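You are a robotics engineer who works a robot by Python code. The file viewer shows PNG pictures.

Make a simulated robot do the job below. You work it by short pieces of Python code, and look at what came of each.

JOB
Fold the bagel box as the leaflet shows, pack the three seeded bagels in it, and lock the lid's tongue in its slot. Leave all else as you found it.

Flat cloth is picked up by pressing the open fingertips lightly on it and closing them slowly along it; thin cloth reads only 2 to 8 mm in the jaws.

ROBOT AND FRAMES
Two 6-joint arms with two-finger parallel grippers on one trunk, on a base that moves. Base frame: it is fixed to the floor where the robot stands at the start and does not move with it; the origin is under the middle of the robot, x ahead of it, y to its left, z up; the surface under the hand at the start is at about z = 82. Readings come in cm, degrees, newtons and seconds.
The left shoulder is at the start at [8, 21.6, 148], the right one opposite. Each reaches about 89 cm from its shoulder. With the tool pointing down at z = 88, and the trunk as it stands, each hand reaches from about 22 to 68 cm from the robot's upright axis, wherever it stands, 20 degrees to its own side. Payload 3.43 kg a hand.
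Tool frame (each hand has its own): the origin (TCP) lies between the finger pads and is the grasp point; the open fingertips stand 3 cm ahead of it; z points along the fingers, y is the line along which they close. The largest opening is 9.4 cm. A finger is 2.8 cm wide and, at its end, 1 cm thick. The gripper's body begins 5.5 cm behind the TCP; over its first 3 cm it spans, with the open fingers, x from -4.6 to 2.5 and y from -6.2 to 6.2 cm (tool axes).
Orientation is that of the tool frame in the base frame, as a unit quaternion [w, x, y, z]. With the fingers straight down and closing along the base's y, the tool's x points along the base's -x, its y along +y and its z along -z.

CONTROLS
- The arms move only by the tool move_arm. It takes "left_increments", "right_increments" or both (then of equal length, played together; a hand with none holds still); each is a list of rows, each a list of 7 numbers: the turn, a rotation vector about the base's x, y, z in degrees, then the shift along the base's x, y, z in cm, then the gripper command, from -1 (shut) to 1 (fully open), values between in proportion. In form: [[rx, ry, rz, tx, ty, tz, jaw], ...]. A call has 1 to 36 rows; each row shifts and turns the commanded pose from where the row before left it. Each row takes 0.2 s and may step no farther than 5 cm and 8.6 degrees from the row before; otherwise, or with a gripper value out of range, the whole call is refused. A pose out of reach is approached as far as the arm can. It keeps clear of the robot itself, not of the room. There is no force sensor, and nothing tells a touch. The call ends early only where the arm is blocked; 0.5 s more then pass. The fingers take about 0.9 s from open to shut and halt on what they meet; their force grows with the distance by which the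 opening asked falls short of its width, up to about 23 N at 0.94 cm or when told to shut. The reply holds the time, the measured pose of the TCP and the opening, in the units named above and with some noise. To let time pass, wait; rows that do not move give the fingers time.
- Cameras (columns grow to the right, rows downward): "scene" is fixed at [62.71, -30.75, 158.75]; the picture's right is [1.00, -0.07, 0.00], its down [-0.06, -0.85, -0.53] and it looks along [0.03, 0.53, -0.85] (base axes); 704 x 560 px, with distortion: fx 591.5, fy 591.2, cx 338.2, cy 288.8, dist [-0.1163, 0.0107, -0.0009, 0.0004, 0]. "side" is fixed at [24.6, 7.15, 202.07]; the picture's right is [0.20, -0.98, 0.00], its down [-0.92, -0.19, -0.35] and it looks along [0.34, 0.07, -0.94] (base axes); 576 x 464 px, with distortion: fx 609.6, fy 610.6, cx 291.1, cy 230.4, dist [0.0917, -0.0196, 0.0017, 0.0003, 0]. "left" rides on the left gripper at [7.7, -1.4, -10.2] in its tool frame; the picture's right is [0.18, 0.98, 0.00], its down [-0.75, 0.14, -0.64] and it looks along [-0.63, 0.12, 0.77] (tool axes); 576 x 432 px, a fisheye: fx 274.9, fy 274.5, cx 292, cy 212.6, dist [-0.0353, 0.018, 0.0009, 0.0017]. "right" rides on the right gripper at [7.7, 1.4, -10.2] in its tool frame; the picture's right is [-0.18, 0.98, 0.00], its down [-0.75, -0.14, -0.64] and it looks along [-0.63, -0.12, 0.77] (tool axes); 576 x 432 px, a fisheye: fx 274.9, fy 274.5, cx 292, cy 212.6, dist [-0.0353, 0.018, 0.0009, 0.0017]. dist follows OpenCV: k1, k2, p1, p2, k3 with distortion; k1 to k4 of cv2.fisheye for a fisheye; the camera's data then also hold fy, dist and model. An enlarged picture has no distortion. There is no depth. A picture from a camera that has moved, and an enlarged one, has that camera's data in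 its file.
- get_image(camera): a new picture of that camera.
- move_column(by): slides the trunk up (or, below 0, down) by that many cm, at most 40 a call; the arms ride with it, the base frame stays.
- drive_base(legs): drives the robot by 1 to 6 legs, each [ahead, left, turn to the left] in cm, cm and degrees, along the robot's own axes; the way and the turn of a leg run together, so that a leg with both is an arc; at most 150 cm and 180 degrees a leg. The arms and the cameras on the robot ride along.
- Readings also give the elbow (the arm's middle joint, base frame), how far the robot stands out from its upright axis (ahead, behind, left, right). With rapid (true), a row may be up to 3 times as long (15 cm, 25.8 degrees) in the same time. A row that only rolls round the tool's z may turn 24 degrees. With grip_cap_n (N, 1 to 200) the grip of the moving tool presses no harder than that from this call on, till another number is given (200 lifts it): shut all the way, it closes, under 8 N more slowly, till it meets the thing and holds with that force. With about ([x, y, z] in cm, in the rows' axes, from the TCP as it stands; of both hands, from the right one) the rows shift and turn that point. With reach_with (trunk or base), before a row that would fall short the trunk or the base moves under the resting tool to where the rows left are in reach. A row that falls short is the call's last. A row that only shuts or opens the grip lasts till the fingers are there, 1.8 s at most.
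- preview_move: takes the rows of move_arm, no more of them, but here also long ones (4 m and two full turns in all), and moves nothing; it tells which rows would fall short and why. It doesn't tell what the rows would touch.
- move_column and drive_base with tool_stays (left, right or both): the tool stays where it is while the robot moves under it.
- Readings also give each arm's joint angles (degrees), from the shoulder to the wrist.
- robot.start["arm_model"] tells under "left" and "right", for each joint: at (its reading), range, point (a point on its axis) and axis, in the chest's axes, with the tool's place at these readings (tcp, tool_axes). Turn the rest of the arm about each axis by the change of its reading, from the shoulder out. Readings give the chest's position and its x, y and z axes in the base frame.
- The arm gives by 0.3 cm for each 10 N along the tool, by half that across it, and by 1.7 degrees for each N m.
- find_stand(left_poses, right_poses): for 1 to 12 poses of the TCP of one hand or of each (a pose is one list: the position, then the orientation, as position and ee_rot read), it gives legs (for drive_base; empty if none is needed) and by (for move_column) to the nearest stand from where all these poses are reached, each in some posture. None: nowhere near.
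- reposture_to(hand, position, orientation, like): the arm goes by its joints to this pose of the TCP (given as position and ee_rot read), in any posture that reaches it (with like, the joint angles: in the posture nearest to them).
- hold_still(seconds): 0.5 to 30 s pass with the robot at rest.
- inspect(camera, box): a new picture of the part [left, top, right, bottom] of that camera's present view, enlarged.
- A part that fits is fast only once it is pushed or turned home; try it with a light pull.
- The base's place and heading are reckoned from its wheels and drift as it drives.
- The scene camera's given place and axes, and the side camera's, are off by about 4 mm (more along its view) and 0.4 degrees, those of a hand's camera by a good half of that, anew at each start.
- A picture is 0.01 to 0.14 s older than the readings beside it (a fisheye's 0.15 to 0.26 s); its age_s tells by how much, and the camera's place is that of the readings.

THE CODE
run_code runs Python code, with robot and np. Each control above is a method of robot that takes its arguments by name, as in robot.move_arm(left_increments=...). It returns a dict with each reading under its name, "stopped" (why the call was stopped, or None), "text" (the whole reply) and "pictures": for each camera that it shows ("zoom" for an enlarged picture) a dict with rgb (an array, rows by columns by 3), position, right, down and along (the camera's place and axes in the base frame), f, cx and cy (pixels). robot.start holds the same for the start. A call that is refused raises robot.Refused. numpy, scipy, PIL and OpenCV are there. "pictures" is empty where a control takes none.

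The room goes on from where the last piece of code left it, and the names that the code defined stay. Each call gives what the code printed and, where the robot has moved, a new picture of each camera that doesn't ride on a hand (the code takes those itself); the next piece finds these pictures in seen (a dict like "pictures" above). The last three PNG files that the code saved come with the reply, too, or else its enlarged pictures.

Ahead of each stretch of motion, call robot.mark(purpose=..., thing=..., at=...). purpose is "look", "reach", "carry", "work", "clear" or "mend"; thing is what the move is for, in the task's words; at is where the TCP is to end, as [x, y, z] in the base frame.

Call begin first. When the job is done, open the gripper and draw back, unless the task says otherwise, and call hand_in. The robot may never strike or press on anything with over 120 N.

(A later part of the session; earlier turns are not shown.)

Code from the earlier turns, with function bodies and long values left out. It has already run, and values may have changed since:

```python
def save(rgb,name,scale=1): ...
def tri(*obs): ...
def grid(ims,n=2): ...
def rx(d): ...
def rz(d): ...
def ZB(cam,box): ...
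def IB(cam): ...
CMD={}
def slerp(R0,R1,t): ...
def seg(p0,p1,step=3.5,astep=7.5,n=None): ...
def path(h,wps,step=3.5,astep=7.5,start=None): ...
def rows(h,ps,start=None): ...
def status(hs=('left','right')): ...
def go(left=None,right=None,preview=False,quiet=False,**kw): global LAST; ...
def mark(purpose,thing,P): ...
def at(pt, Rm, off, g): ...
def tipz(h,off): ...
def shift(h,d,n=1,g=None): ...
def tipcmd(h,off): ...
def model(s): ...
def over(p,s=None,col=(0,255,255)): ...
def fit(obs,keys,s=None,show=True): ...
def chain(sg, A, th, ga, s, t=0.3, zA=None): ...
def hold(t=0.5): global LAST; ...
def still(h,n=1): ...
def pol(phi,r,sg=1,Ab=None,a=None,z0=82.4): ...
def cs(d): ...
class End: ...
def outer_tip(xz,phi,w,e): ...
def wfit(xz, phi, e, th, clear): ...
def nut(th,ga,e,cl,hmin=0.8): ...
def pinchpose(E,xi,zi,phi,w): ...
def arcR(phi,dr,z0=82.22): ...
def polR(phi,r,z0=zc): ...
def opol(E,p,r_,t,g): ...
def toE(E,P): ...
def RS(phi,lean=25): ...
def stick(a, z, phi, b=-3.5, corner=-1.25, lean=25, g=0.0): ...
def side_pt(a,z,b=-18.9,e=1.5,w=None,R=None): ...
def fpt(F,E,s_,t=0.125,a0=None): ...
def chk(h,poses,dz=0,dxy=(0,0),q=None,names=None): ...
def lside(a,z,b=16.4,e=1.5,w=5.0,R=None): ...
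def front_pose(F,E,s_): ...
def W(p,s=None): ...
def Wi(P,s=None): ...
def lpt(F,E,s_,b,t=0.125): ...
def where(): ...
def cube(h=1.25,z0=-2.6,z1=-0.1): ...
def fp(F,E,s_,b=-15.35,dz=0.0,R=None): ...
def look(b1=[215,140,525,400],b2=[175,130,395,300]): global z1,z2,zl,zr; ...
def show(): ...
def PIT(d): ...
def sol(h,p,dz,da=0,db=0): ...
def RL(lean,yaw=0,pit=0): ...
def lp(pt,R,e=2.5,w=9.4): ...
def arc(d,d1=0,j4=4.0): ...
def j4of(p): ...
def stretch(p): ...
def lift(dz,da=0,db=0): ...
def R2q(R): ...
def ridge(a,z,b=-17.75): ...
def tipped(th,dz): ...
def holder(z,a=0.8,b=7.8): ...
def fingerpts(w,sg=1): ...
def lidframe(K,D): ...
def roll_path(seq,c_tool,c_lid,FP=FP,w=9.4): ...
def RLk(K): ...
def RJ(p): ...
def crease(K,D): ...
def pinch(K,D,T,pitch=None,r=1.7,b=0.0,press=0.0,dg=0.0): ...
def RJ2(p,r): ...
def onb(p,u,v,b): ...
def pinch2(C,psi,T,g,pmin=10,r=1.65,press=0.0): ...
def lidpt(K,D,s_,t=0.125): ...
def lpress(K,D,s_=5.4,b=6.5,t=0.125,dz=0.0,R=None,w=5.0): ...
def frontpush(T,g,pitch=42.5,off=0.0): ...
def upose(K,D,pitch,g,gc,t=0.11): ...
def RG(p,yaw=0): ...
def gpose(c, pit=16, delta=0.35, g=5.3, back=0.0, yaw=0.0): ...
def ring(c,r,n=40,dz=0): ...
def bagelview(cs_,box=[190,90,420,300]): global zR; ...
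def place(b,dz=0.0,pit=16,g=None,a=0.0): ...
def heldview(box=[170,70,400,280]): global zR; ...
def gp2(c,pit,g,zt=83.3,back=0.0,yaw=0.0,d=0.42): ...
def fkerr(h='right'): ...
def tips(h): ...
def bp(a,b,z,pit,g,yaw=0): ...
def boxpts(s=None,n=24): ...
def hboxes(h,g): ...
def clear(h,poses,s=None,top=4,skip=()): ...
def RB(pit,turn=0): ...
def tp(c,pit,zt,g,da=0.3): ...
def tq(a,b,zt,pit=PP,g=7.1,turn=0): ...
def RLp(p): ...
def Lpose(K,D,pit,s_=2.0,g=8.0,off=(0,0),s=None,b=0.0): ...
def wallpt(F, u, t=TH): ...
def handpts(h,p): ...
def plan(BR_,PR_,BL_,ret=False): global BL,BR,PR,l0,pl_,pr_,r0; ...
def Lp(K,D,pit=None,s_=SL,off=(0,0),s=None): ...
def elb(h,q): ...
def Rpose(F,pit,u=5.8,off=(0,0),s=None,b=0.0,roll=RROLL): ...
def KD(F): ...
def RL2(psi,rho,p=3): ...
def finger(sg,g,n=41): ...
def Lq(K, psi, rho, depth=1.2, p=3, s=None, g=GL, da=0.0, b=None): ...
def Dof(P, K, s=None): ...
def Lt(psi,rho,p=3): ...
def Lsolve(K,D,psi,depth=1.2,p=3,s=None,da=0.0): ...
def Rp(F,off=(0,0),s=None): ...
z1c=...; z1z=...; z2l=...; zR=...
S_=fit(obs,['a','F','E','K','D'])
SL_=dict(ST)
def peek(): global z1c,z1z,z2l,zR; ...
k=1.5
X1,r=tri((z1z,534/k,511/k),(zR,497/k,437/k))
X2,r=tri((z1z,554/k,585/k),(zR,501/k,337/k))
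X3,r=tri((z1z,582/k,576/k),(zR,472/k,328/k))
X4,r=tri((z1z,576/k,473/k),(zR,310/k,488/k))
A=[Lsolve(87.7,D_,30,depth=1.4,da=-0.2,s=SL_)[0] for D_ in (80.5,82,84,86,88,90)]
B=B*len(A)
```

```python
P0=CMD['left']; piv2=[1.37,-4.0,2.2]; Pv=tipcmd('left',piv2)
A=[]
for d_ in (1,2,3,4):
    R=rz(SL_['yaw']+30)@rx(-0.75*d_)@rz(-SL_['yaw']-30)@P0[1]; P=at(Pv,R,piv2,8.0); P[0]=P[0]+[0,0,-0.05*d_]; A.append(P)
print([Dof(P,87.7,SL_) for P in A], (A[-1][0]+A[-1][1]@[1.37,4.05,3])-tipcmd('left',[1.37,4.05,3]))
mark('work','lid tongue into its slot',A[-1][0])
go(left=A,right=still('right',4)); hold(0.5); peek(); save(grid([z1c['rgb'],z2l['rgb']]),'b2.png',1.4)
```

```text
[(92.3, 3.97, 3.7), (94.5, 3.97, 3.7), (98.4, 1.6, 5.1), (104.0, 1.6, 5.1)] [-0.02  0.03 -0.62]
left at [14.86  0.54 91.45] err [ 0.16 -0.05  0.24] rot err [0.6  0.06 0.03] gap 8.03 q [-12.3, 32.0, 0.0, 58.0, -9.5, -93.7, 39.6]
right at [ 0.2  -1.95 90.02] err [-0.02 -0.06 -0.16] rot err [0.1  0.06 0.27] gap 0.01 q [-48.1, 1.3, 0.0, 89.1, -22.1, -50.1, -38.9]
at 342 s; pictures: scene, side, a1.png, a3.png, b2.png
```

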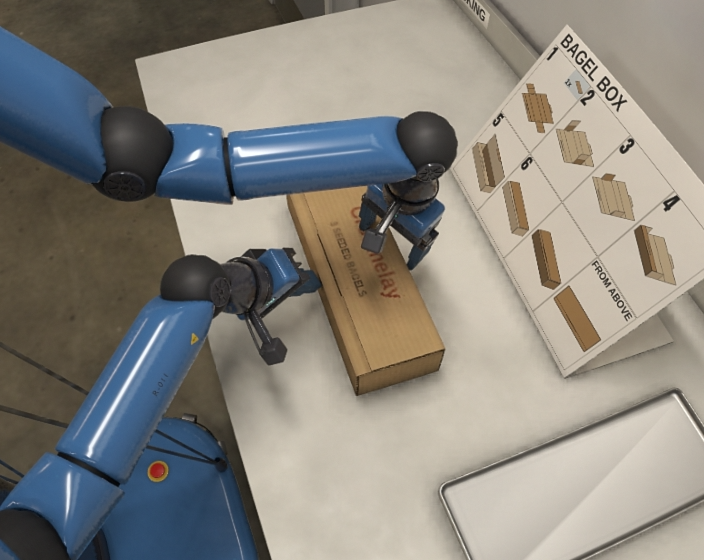

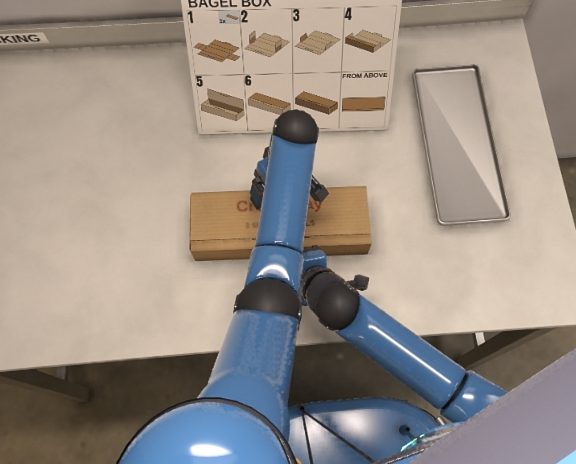

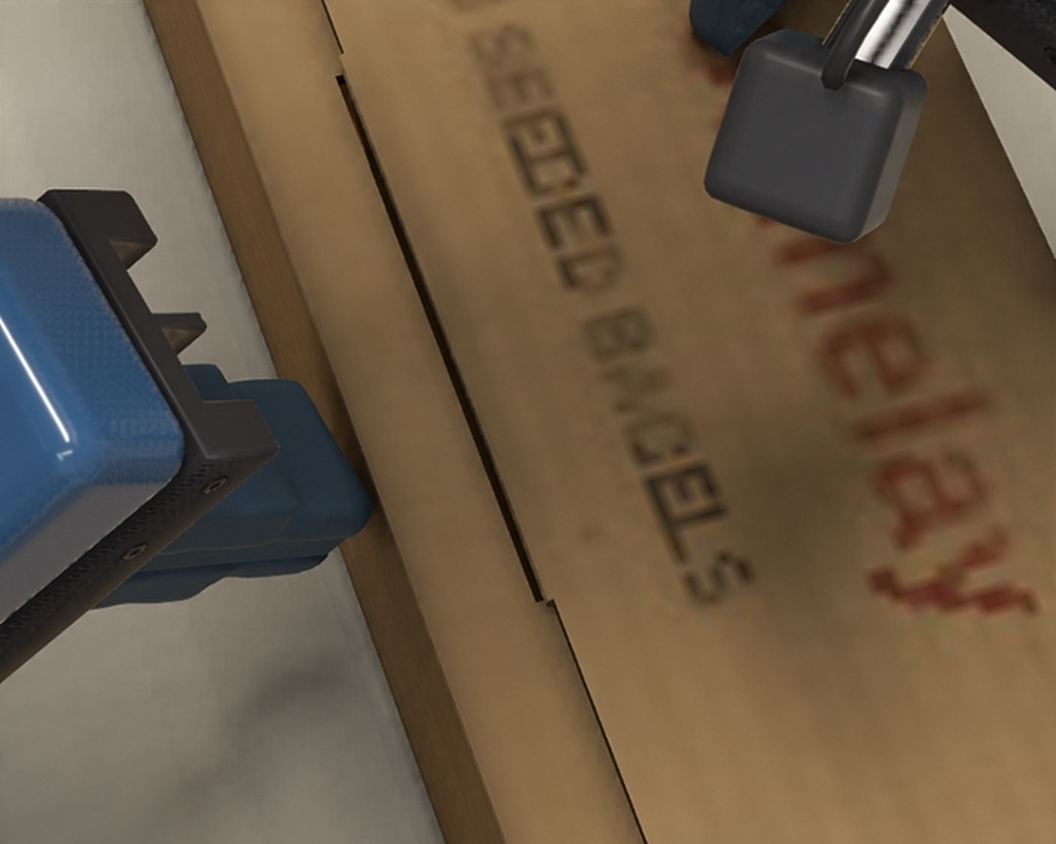

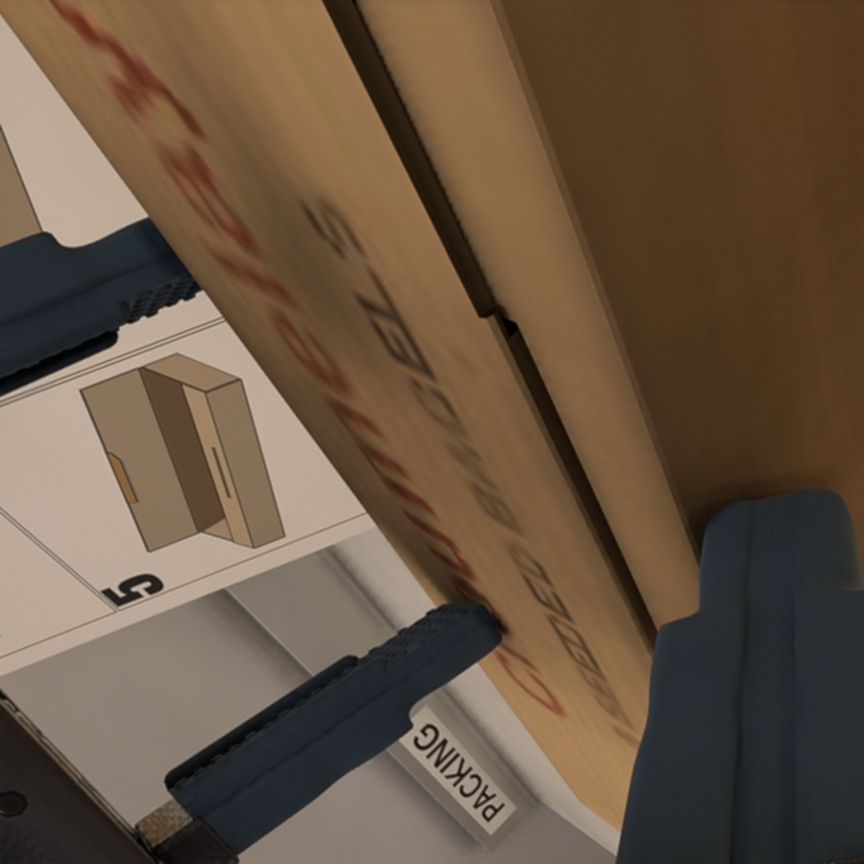

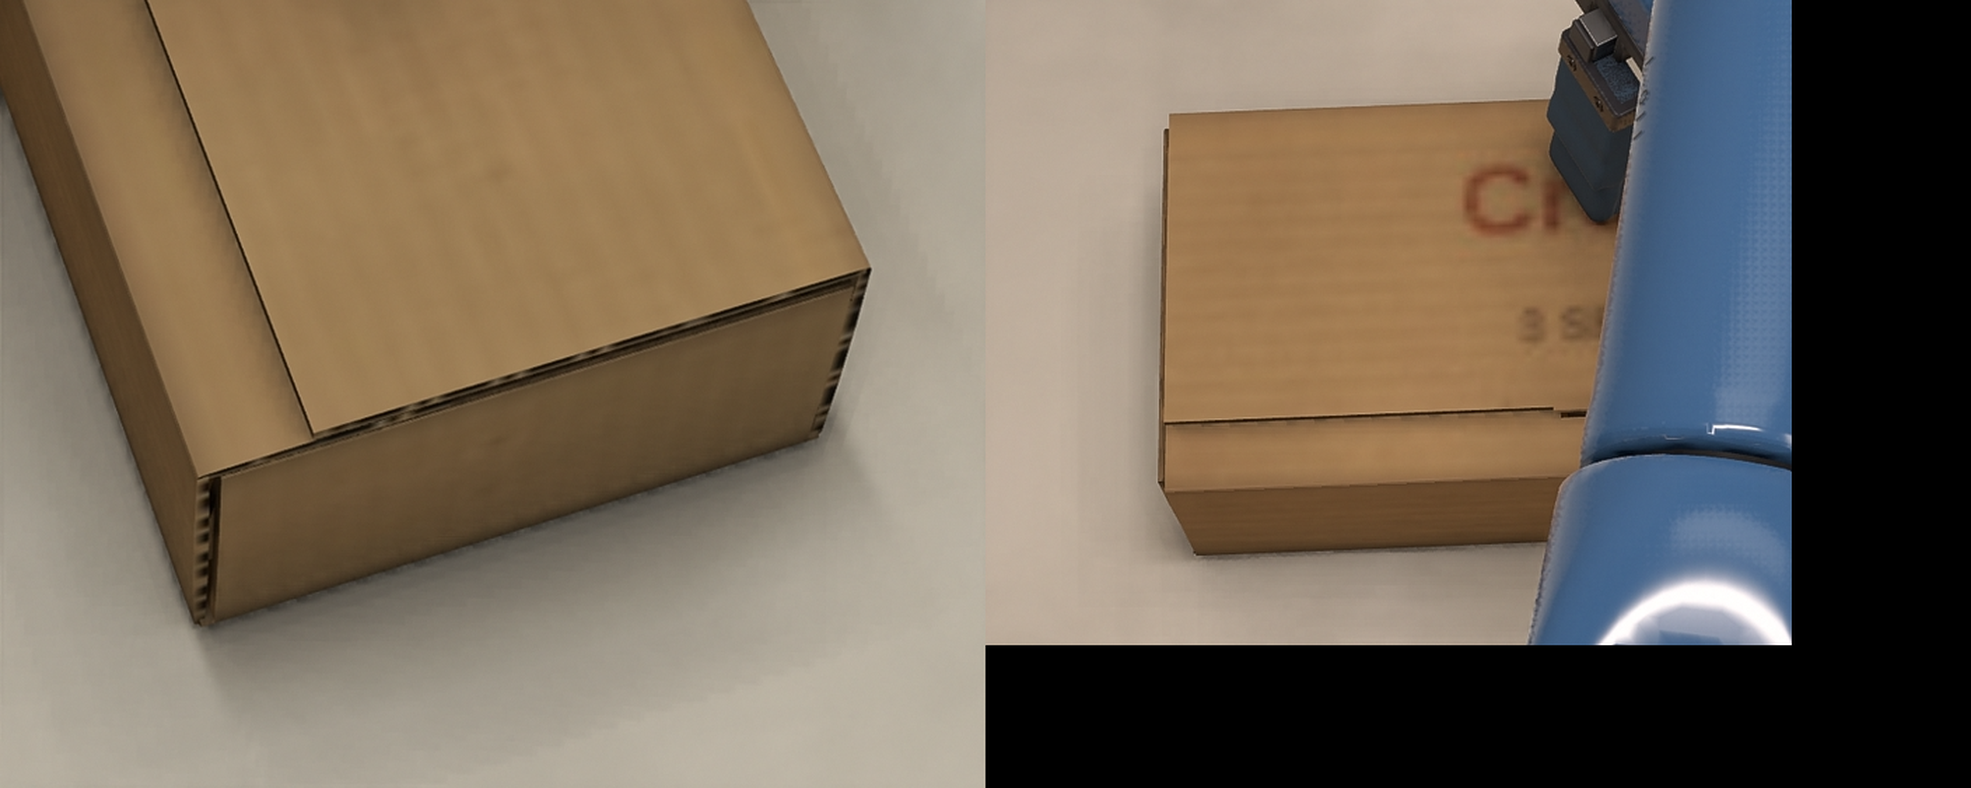

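```python
mark('clear','bagel box',CMD['right'][0]+[-1.2,0,0])
B=shift('right',[-1.2,0,0],n=3); A=still('left',3)
c=CMD['left']; up=[c[0]+[0.45,0,0.9],c[1],c[2]]
A+=seg(c,up,n=4); B+=[B[-1]]*4
go(left=A,right=B); hold(1.0); peek(); save(grid([z1c['rgb'],z2l['rgb']]),'b2.png',1.4)
```

```text
left at [15.34  0.66 92.08] err [ 0.19  0.06 -0.03] rot err [ 0.38 -0.08  0.02] gap 8.02 q [-12.0, 32.5, 0.0, 58.3, -9.1, -94.2, 39.2]
right at [-0.99 -1.88 90.07] err [-0.01  0.01 -0.11] rot err [-0.02 -0.19  0.29] gap 0.01 q [-49.5, 0.0, 0.0, 90.6, -23.3, -50.7, -37.2]
at 345 s; pictures: scene, side, a1.png, a3.png, b2.png
```

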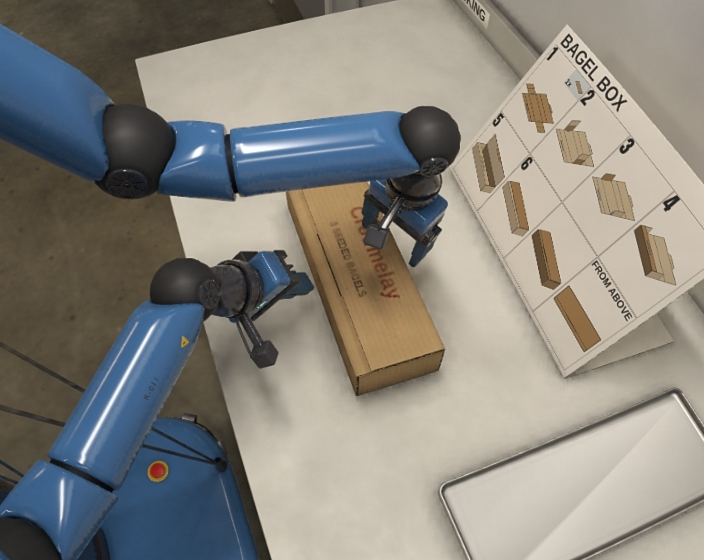

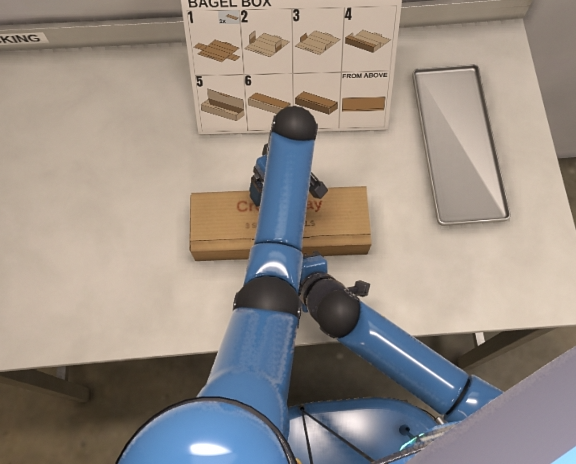

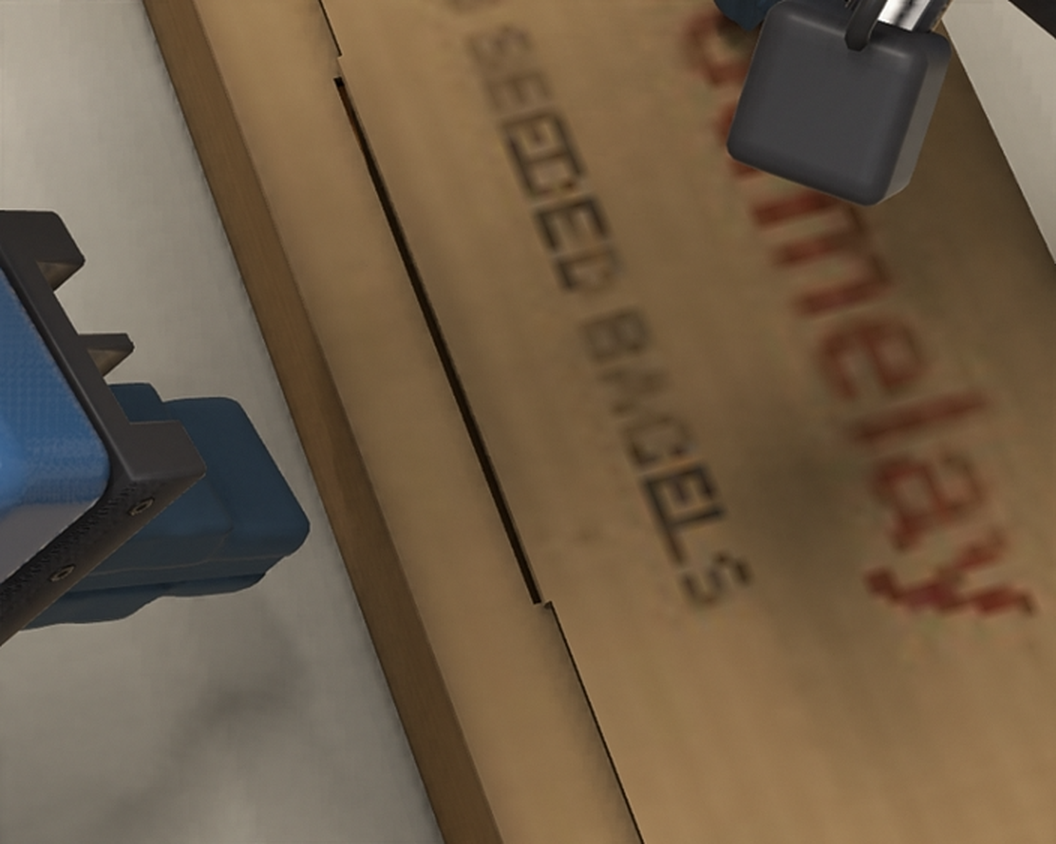

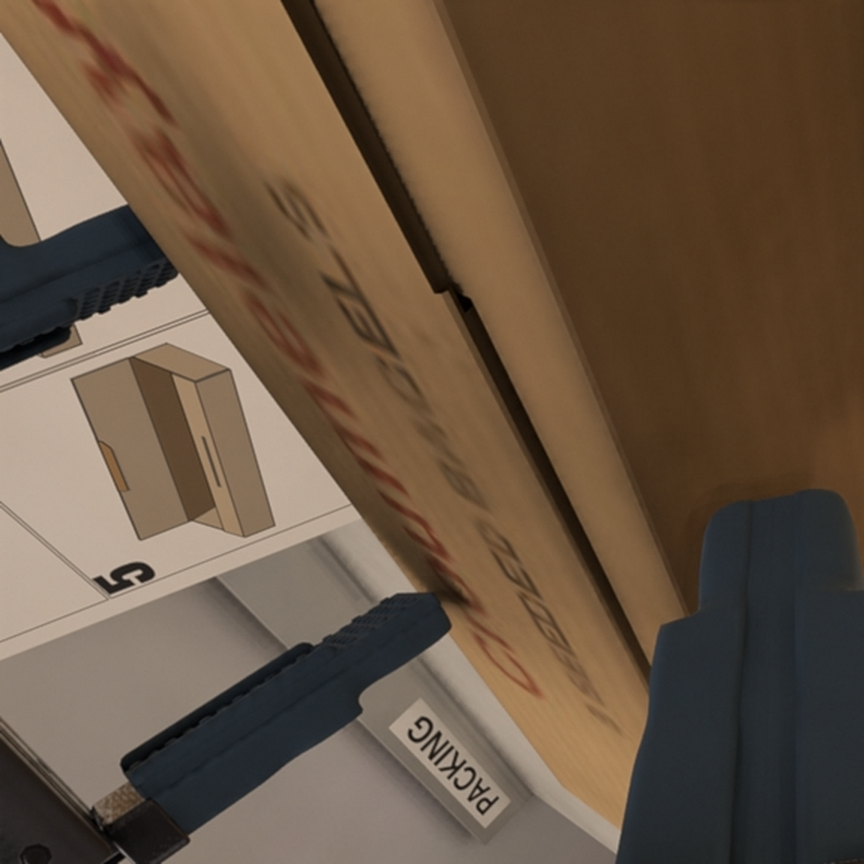

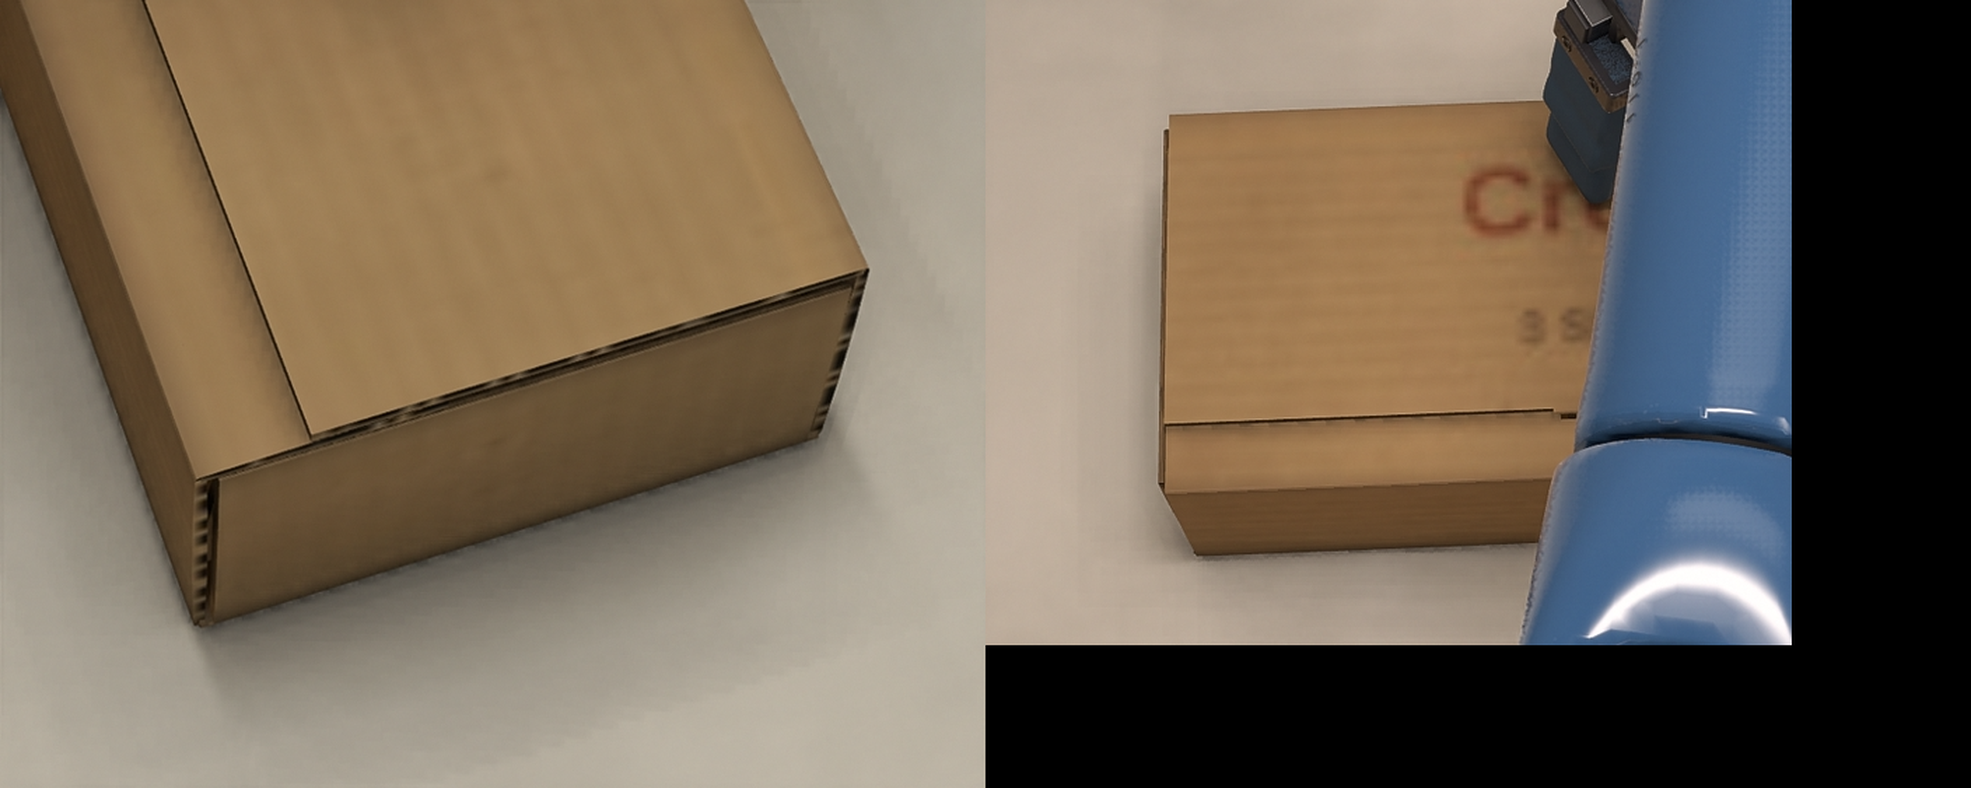

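```python
cl=CMD['left']; cr=CMD['right']
lw=[[cl[0]+[0.3,0.6,3.2],slerp(cl[1],RLp(15),0.15),8.5],[np.array([10,14,100]),slerp(cl[1],RLp(15),0.65),9.4],[np.array([3,27,103]),RLp(18),9.4]]
rw=[[cr[0]-cr[1][:,2]*3.2,cr[1],0.0],[np.array([-5,-13,98]),slerp(cr[1],RG(25),0.55),5.0],[np.array([-4,-27,102]),RG(25),9.4]]
A=path('left',lw,step=4.2,astep=8); B=path('right',rw,step=4.0,astep=8)
SC_=dict(S_,F=89,E=90,K=91,D=90); clear('left',A,s=SC_); clear('right',B,s=SC_)
n=max(len(A),len(B)); A+= [A[-1]]*(n-len(A)); B+=[B[-1]]*(n-len(B))
t=robot.preview_move(left_increments=rows('left',A),right_increments=rows('right',B))['text']; print(t)
if t.startswith('every'):
    mark('clear','bagel box',A[-1][0])
    go(left=A,right=B); hold(3.0)
    z1=ZB('scene',[250,150,480,410]); z2=ZB('side',[170,150,390,300]); save(z1['rgb'],'a1.png',1.5); save(z2['rgb'],'a2.png',1.7)
    z3=ZB('side',[180,0,410,140]); save(z3['rgb'],'a3.png',1.7)
```

```text
[((2.77, 0), ('tip-1', 'back')), ((2.77, 0), ('tip-1', 'lid')), ((3.79, 0), ('tip1', 'lid')), ((3.97, 0), ('tip1', 'back'))]
[((3.57, 0), ('tip-1', 'front')), ((3.57, 0), ('tip-1', 'ledge')), ((3.98, 0), ('tip1', 'front')), ((3.98, 0), ('tip1', 'ledge'))]
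every row is in reach
left at [  3.07  27.43 102.86] err [ 0.07  0.43 -0.14] rot err [ 0.3   0.09 -0.07] gap 9.42 q [29.3, 10.4, 0.0, 110.5, 9.4, -105.2, -27.9]
right at [ -3.84 -26.8  102.01] err [0.16 0.2  0.01] rot err [ 0.12 -0.03  0.26] gap 9.34 q [-18.3, -11.3, 0.0, 131.3, -7.7, -96.0, -73.9]
at 350 s; pictures: scene, side, a1.png, a2.png, a3.png
```

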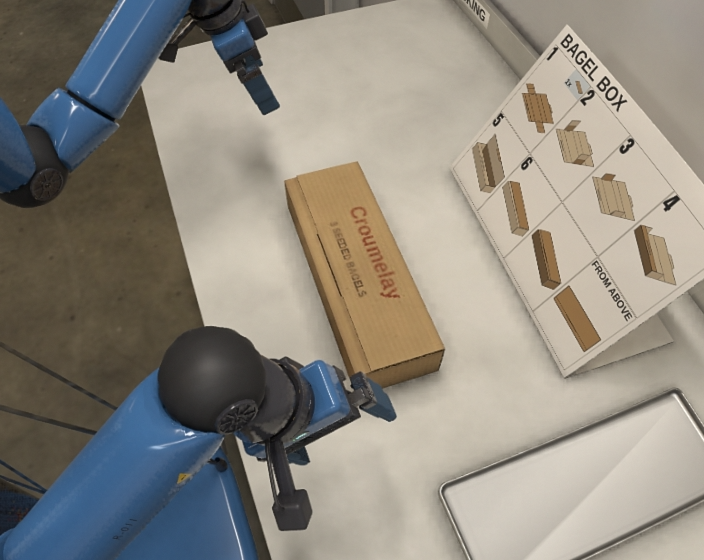

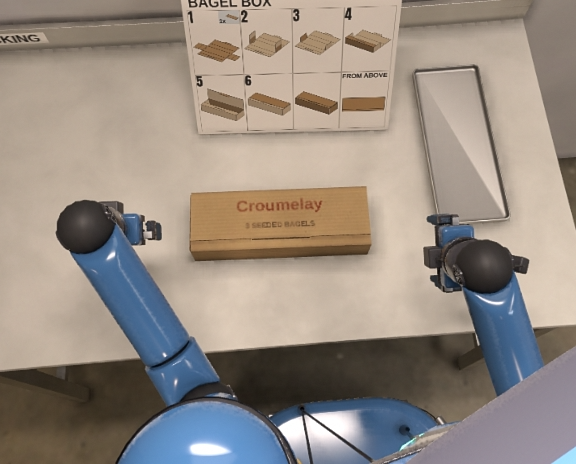

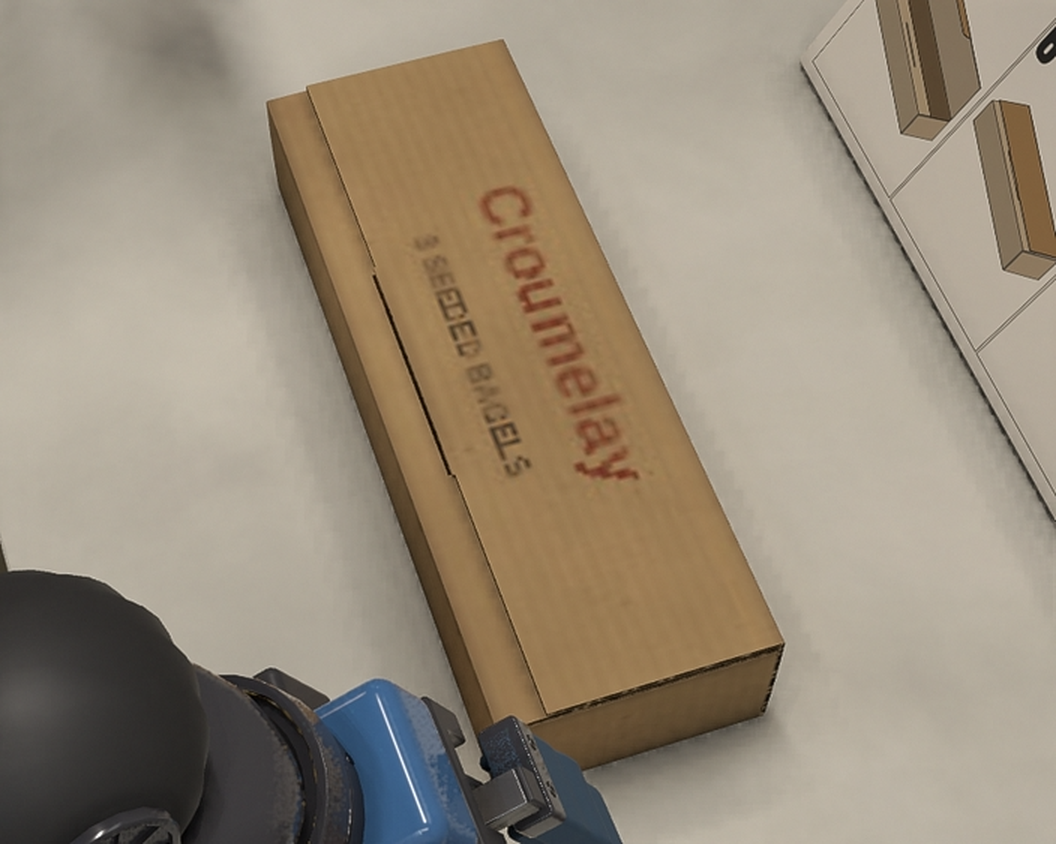

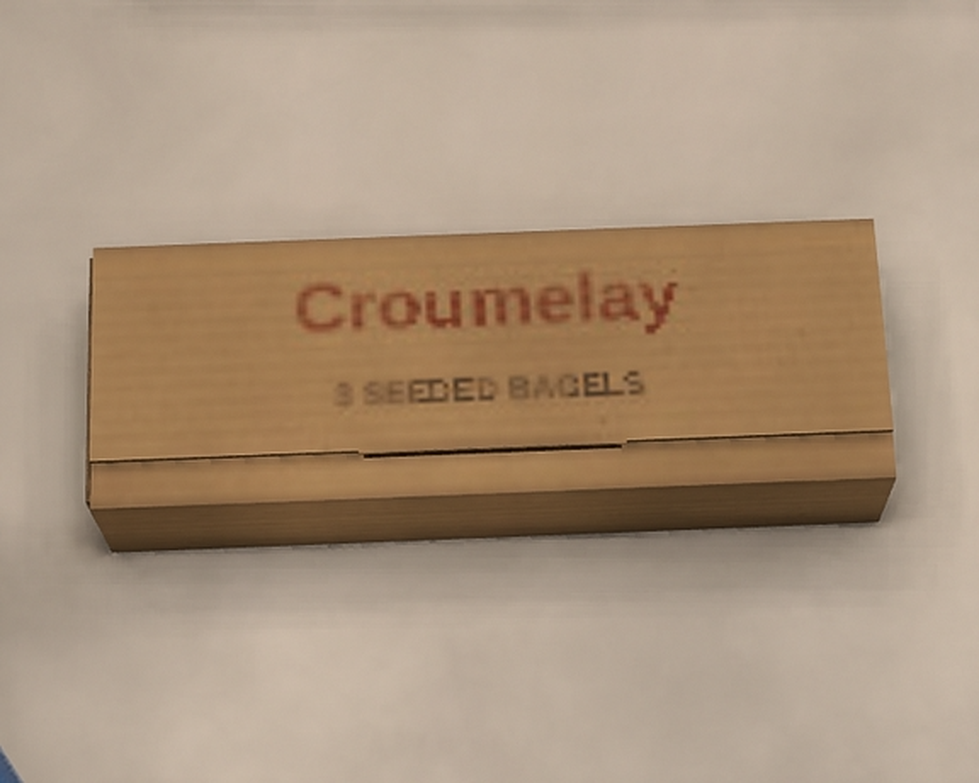

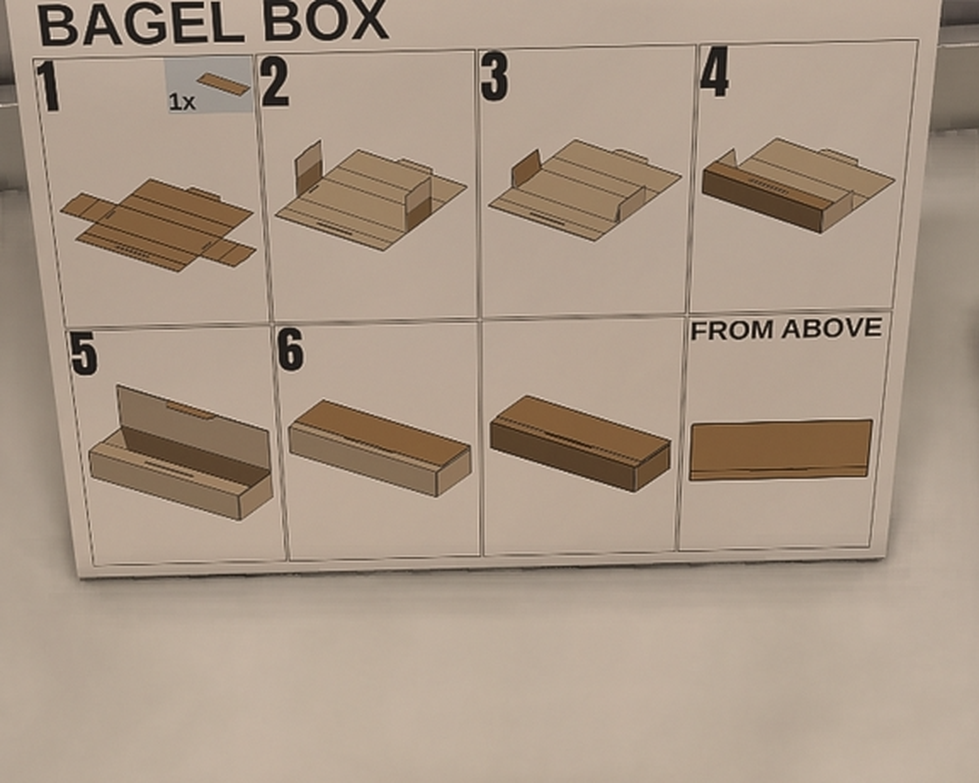

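```python
s0=robot.start['pictures']; n1=IB('side')['rgb']; n2=IB('scene')['rgb']
save(grid([s0['side']['rgb'],n1]),'a1.png',1.3); save(grid([s0['scene']['rgb'],n2]),'a2.png',1.1)
```

```text
at 350 s; pictures: a1.png, a2.png
```

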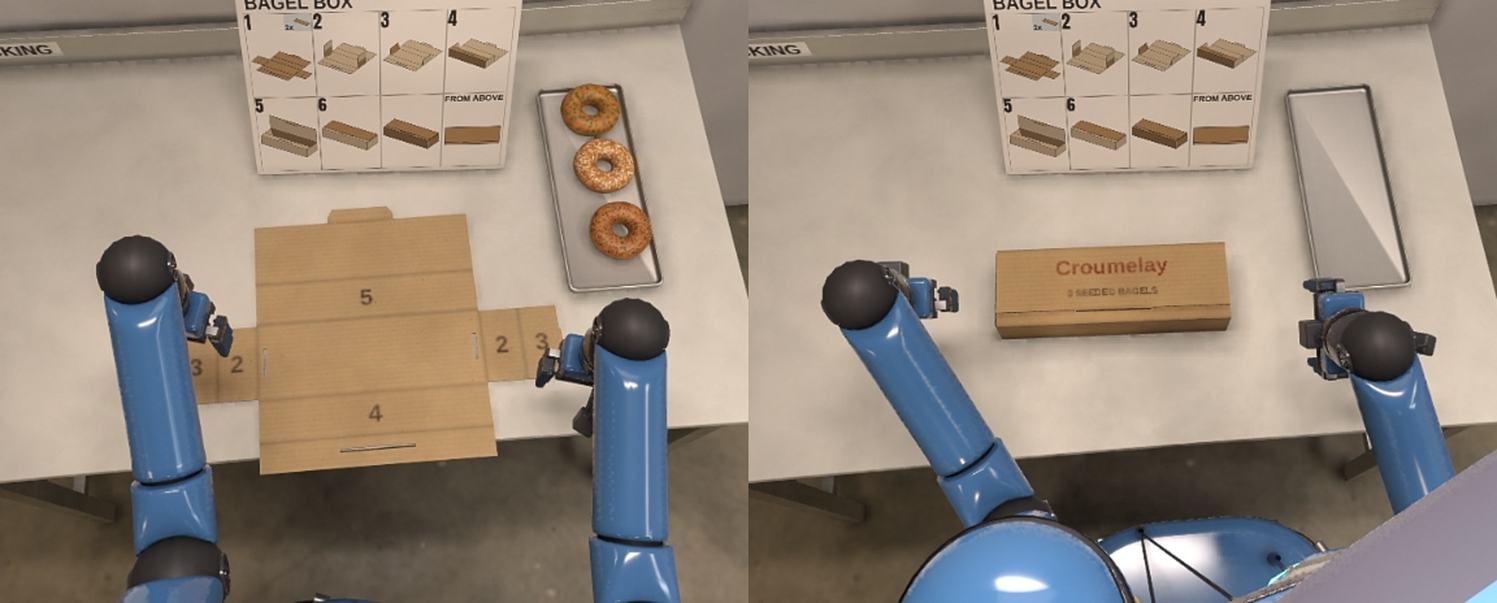

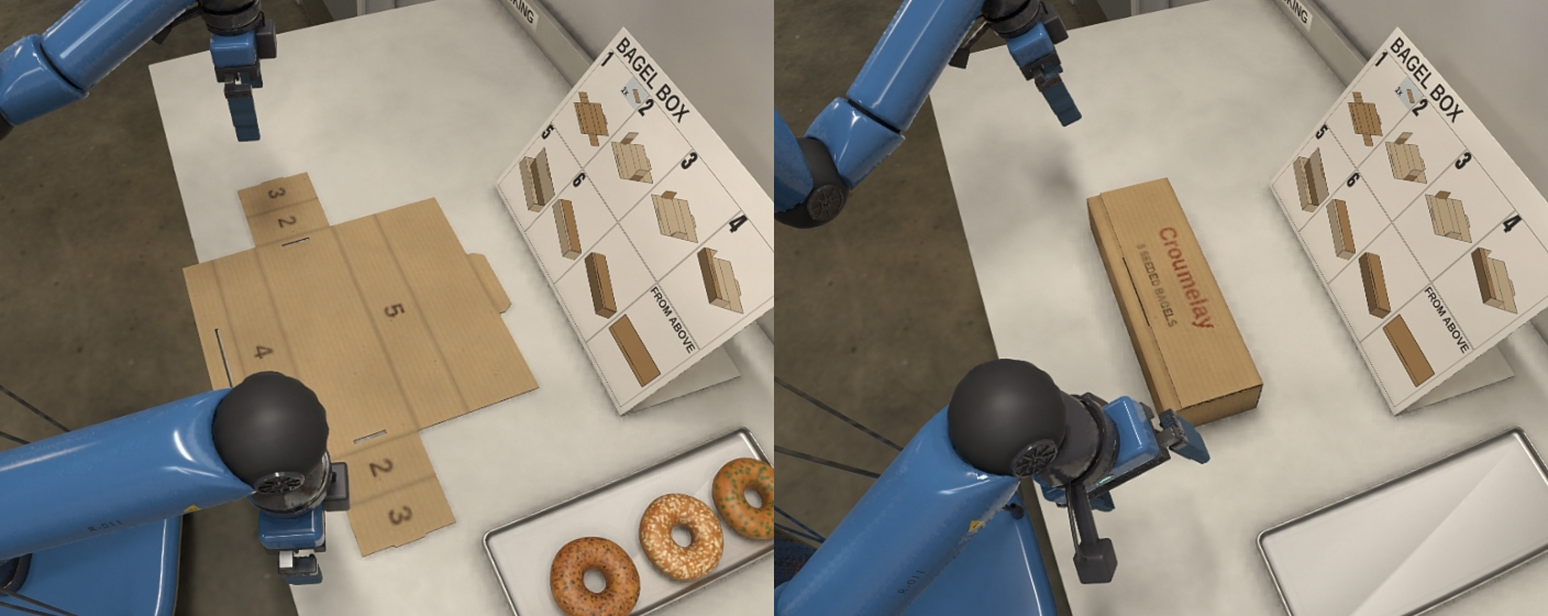

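Request:
hand_in()

```text
Handed in.
```

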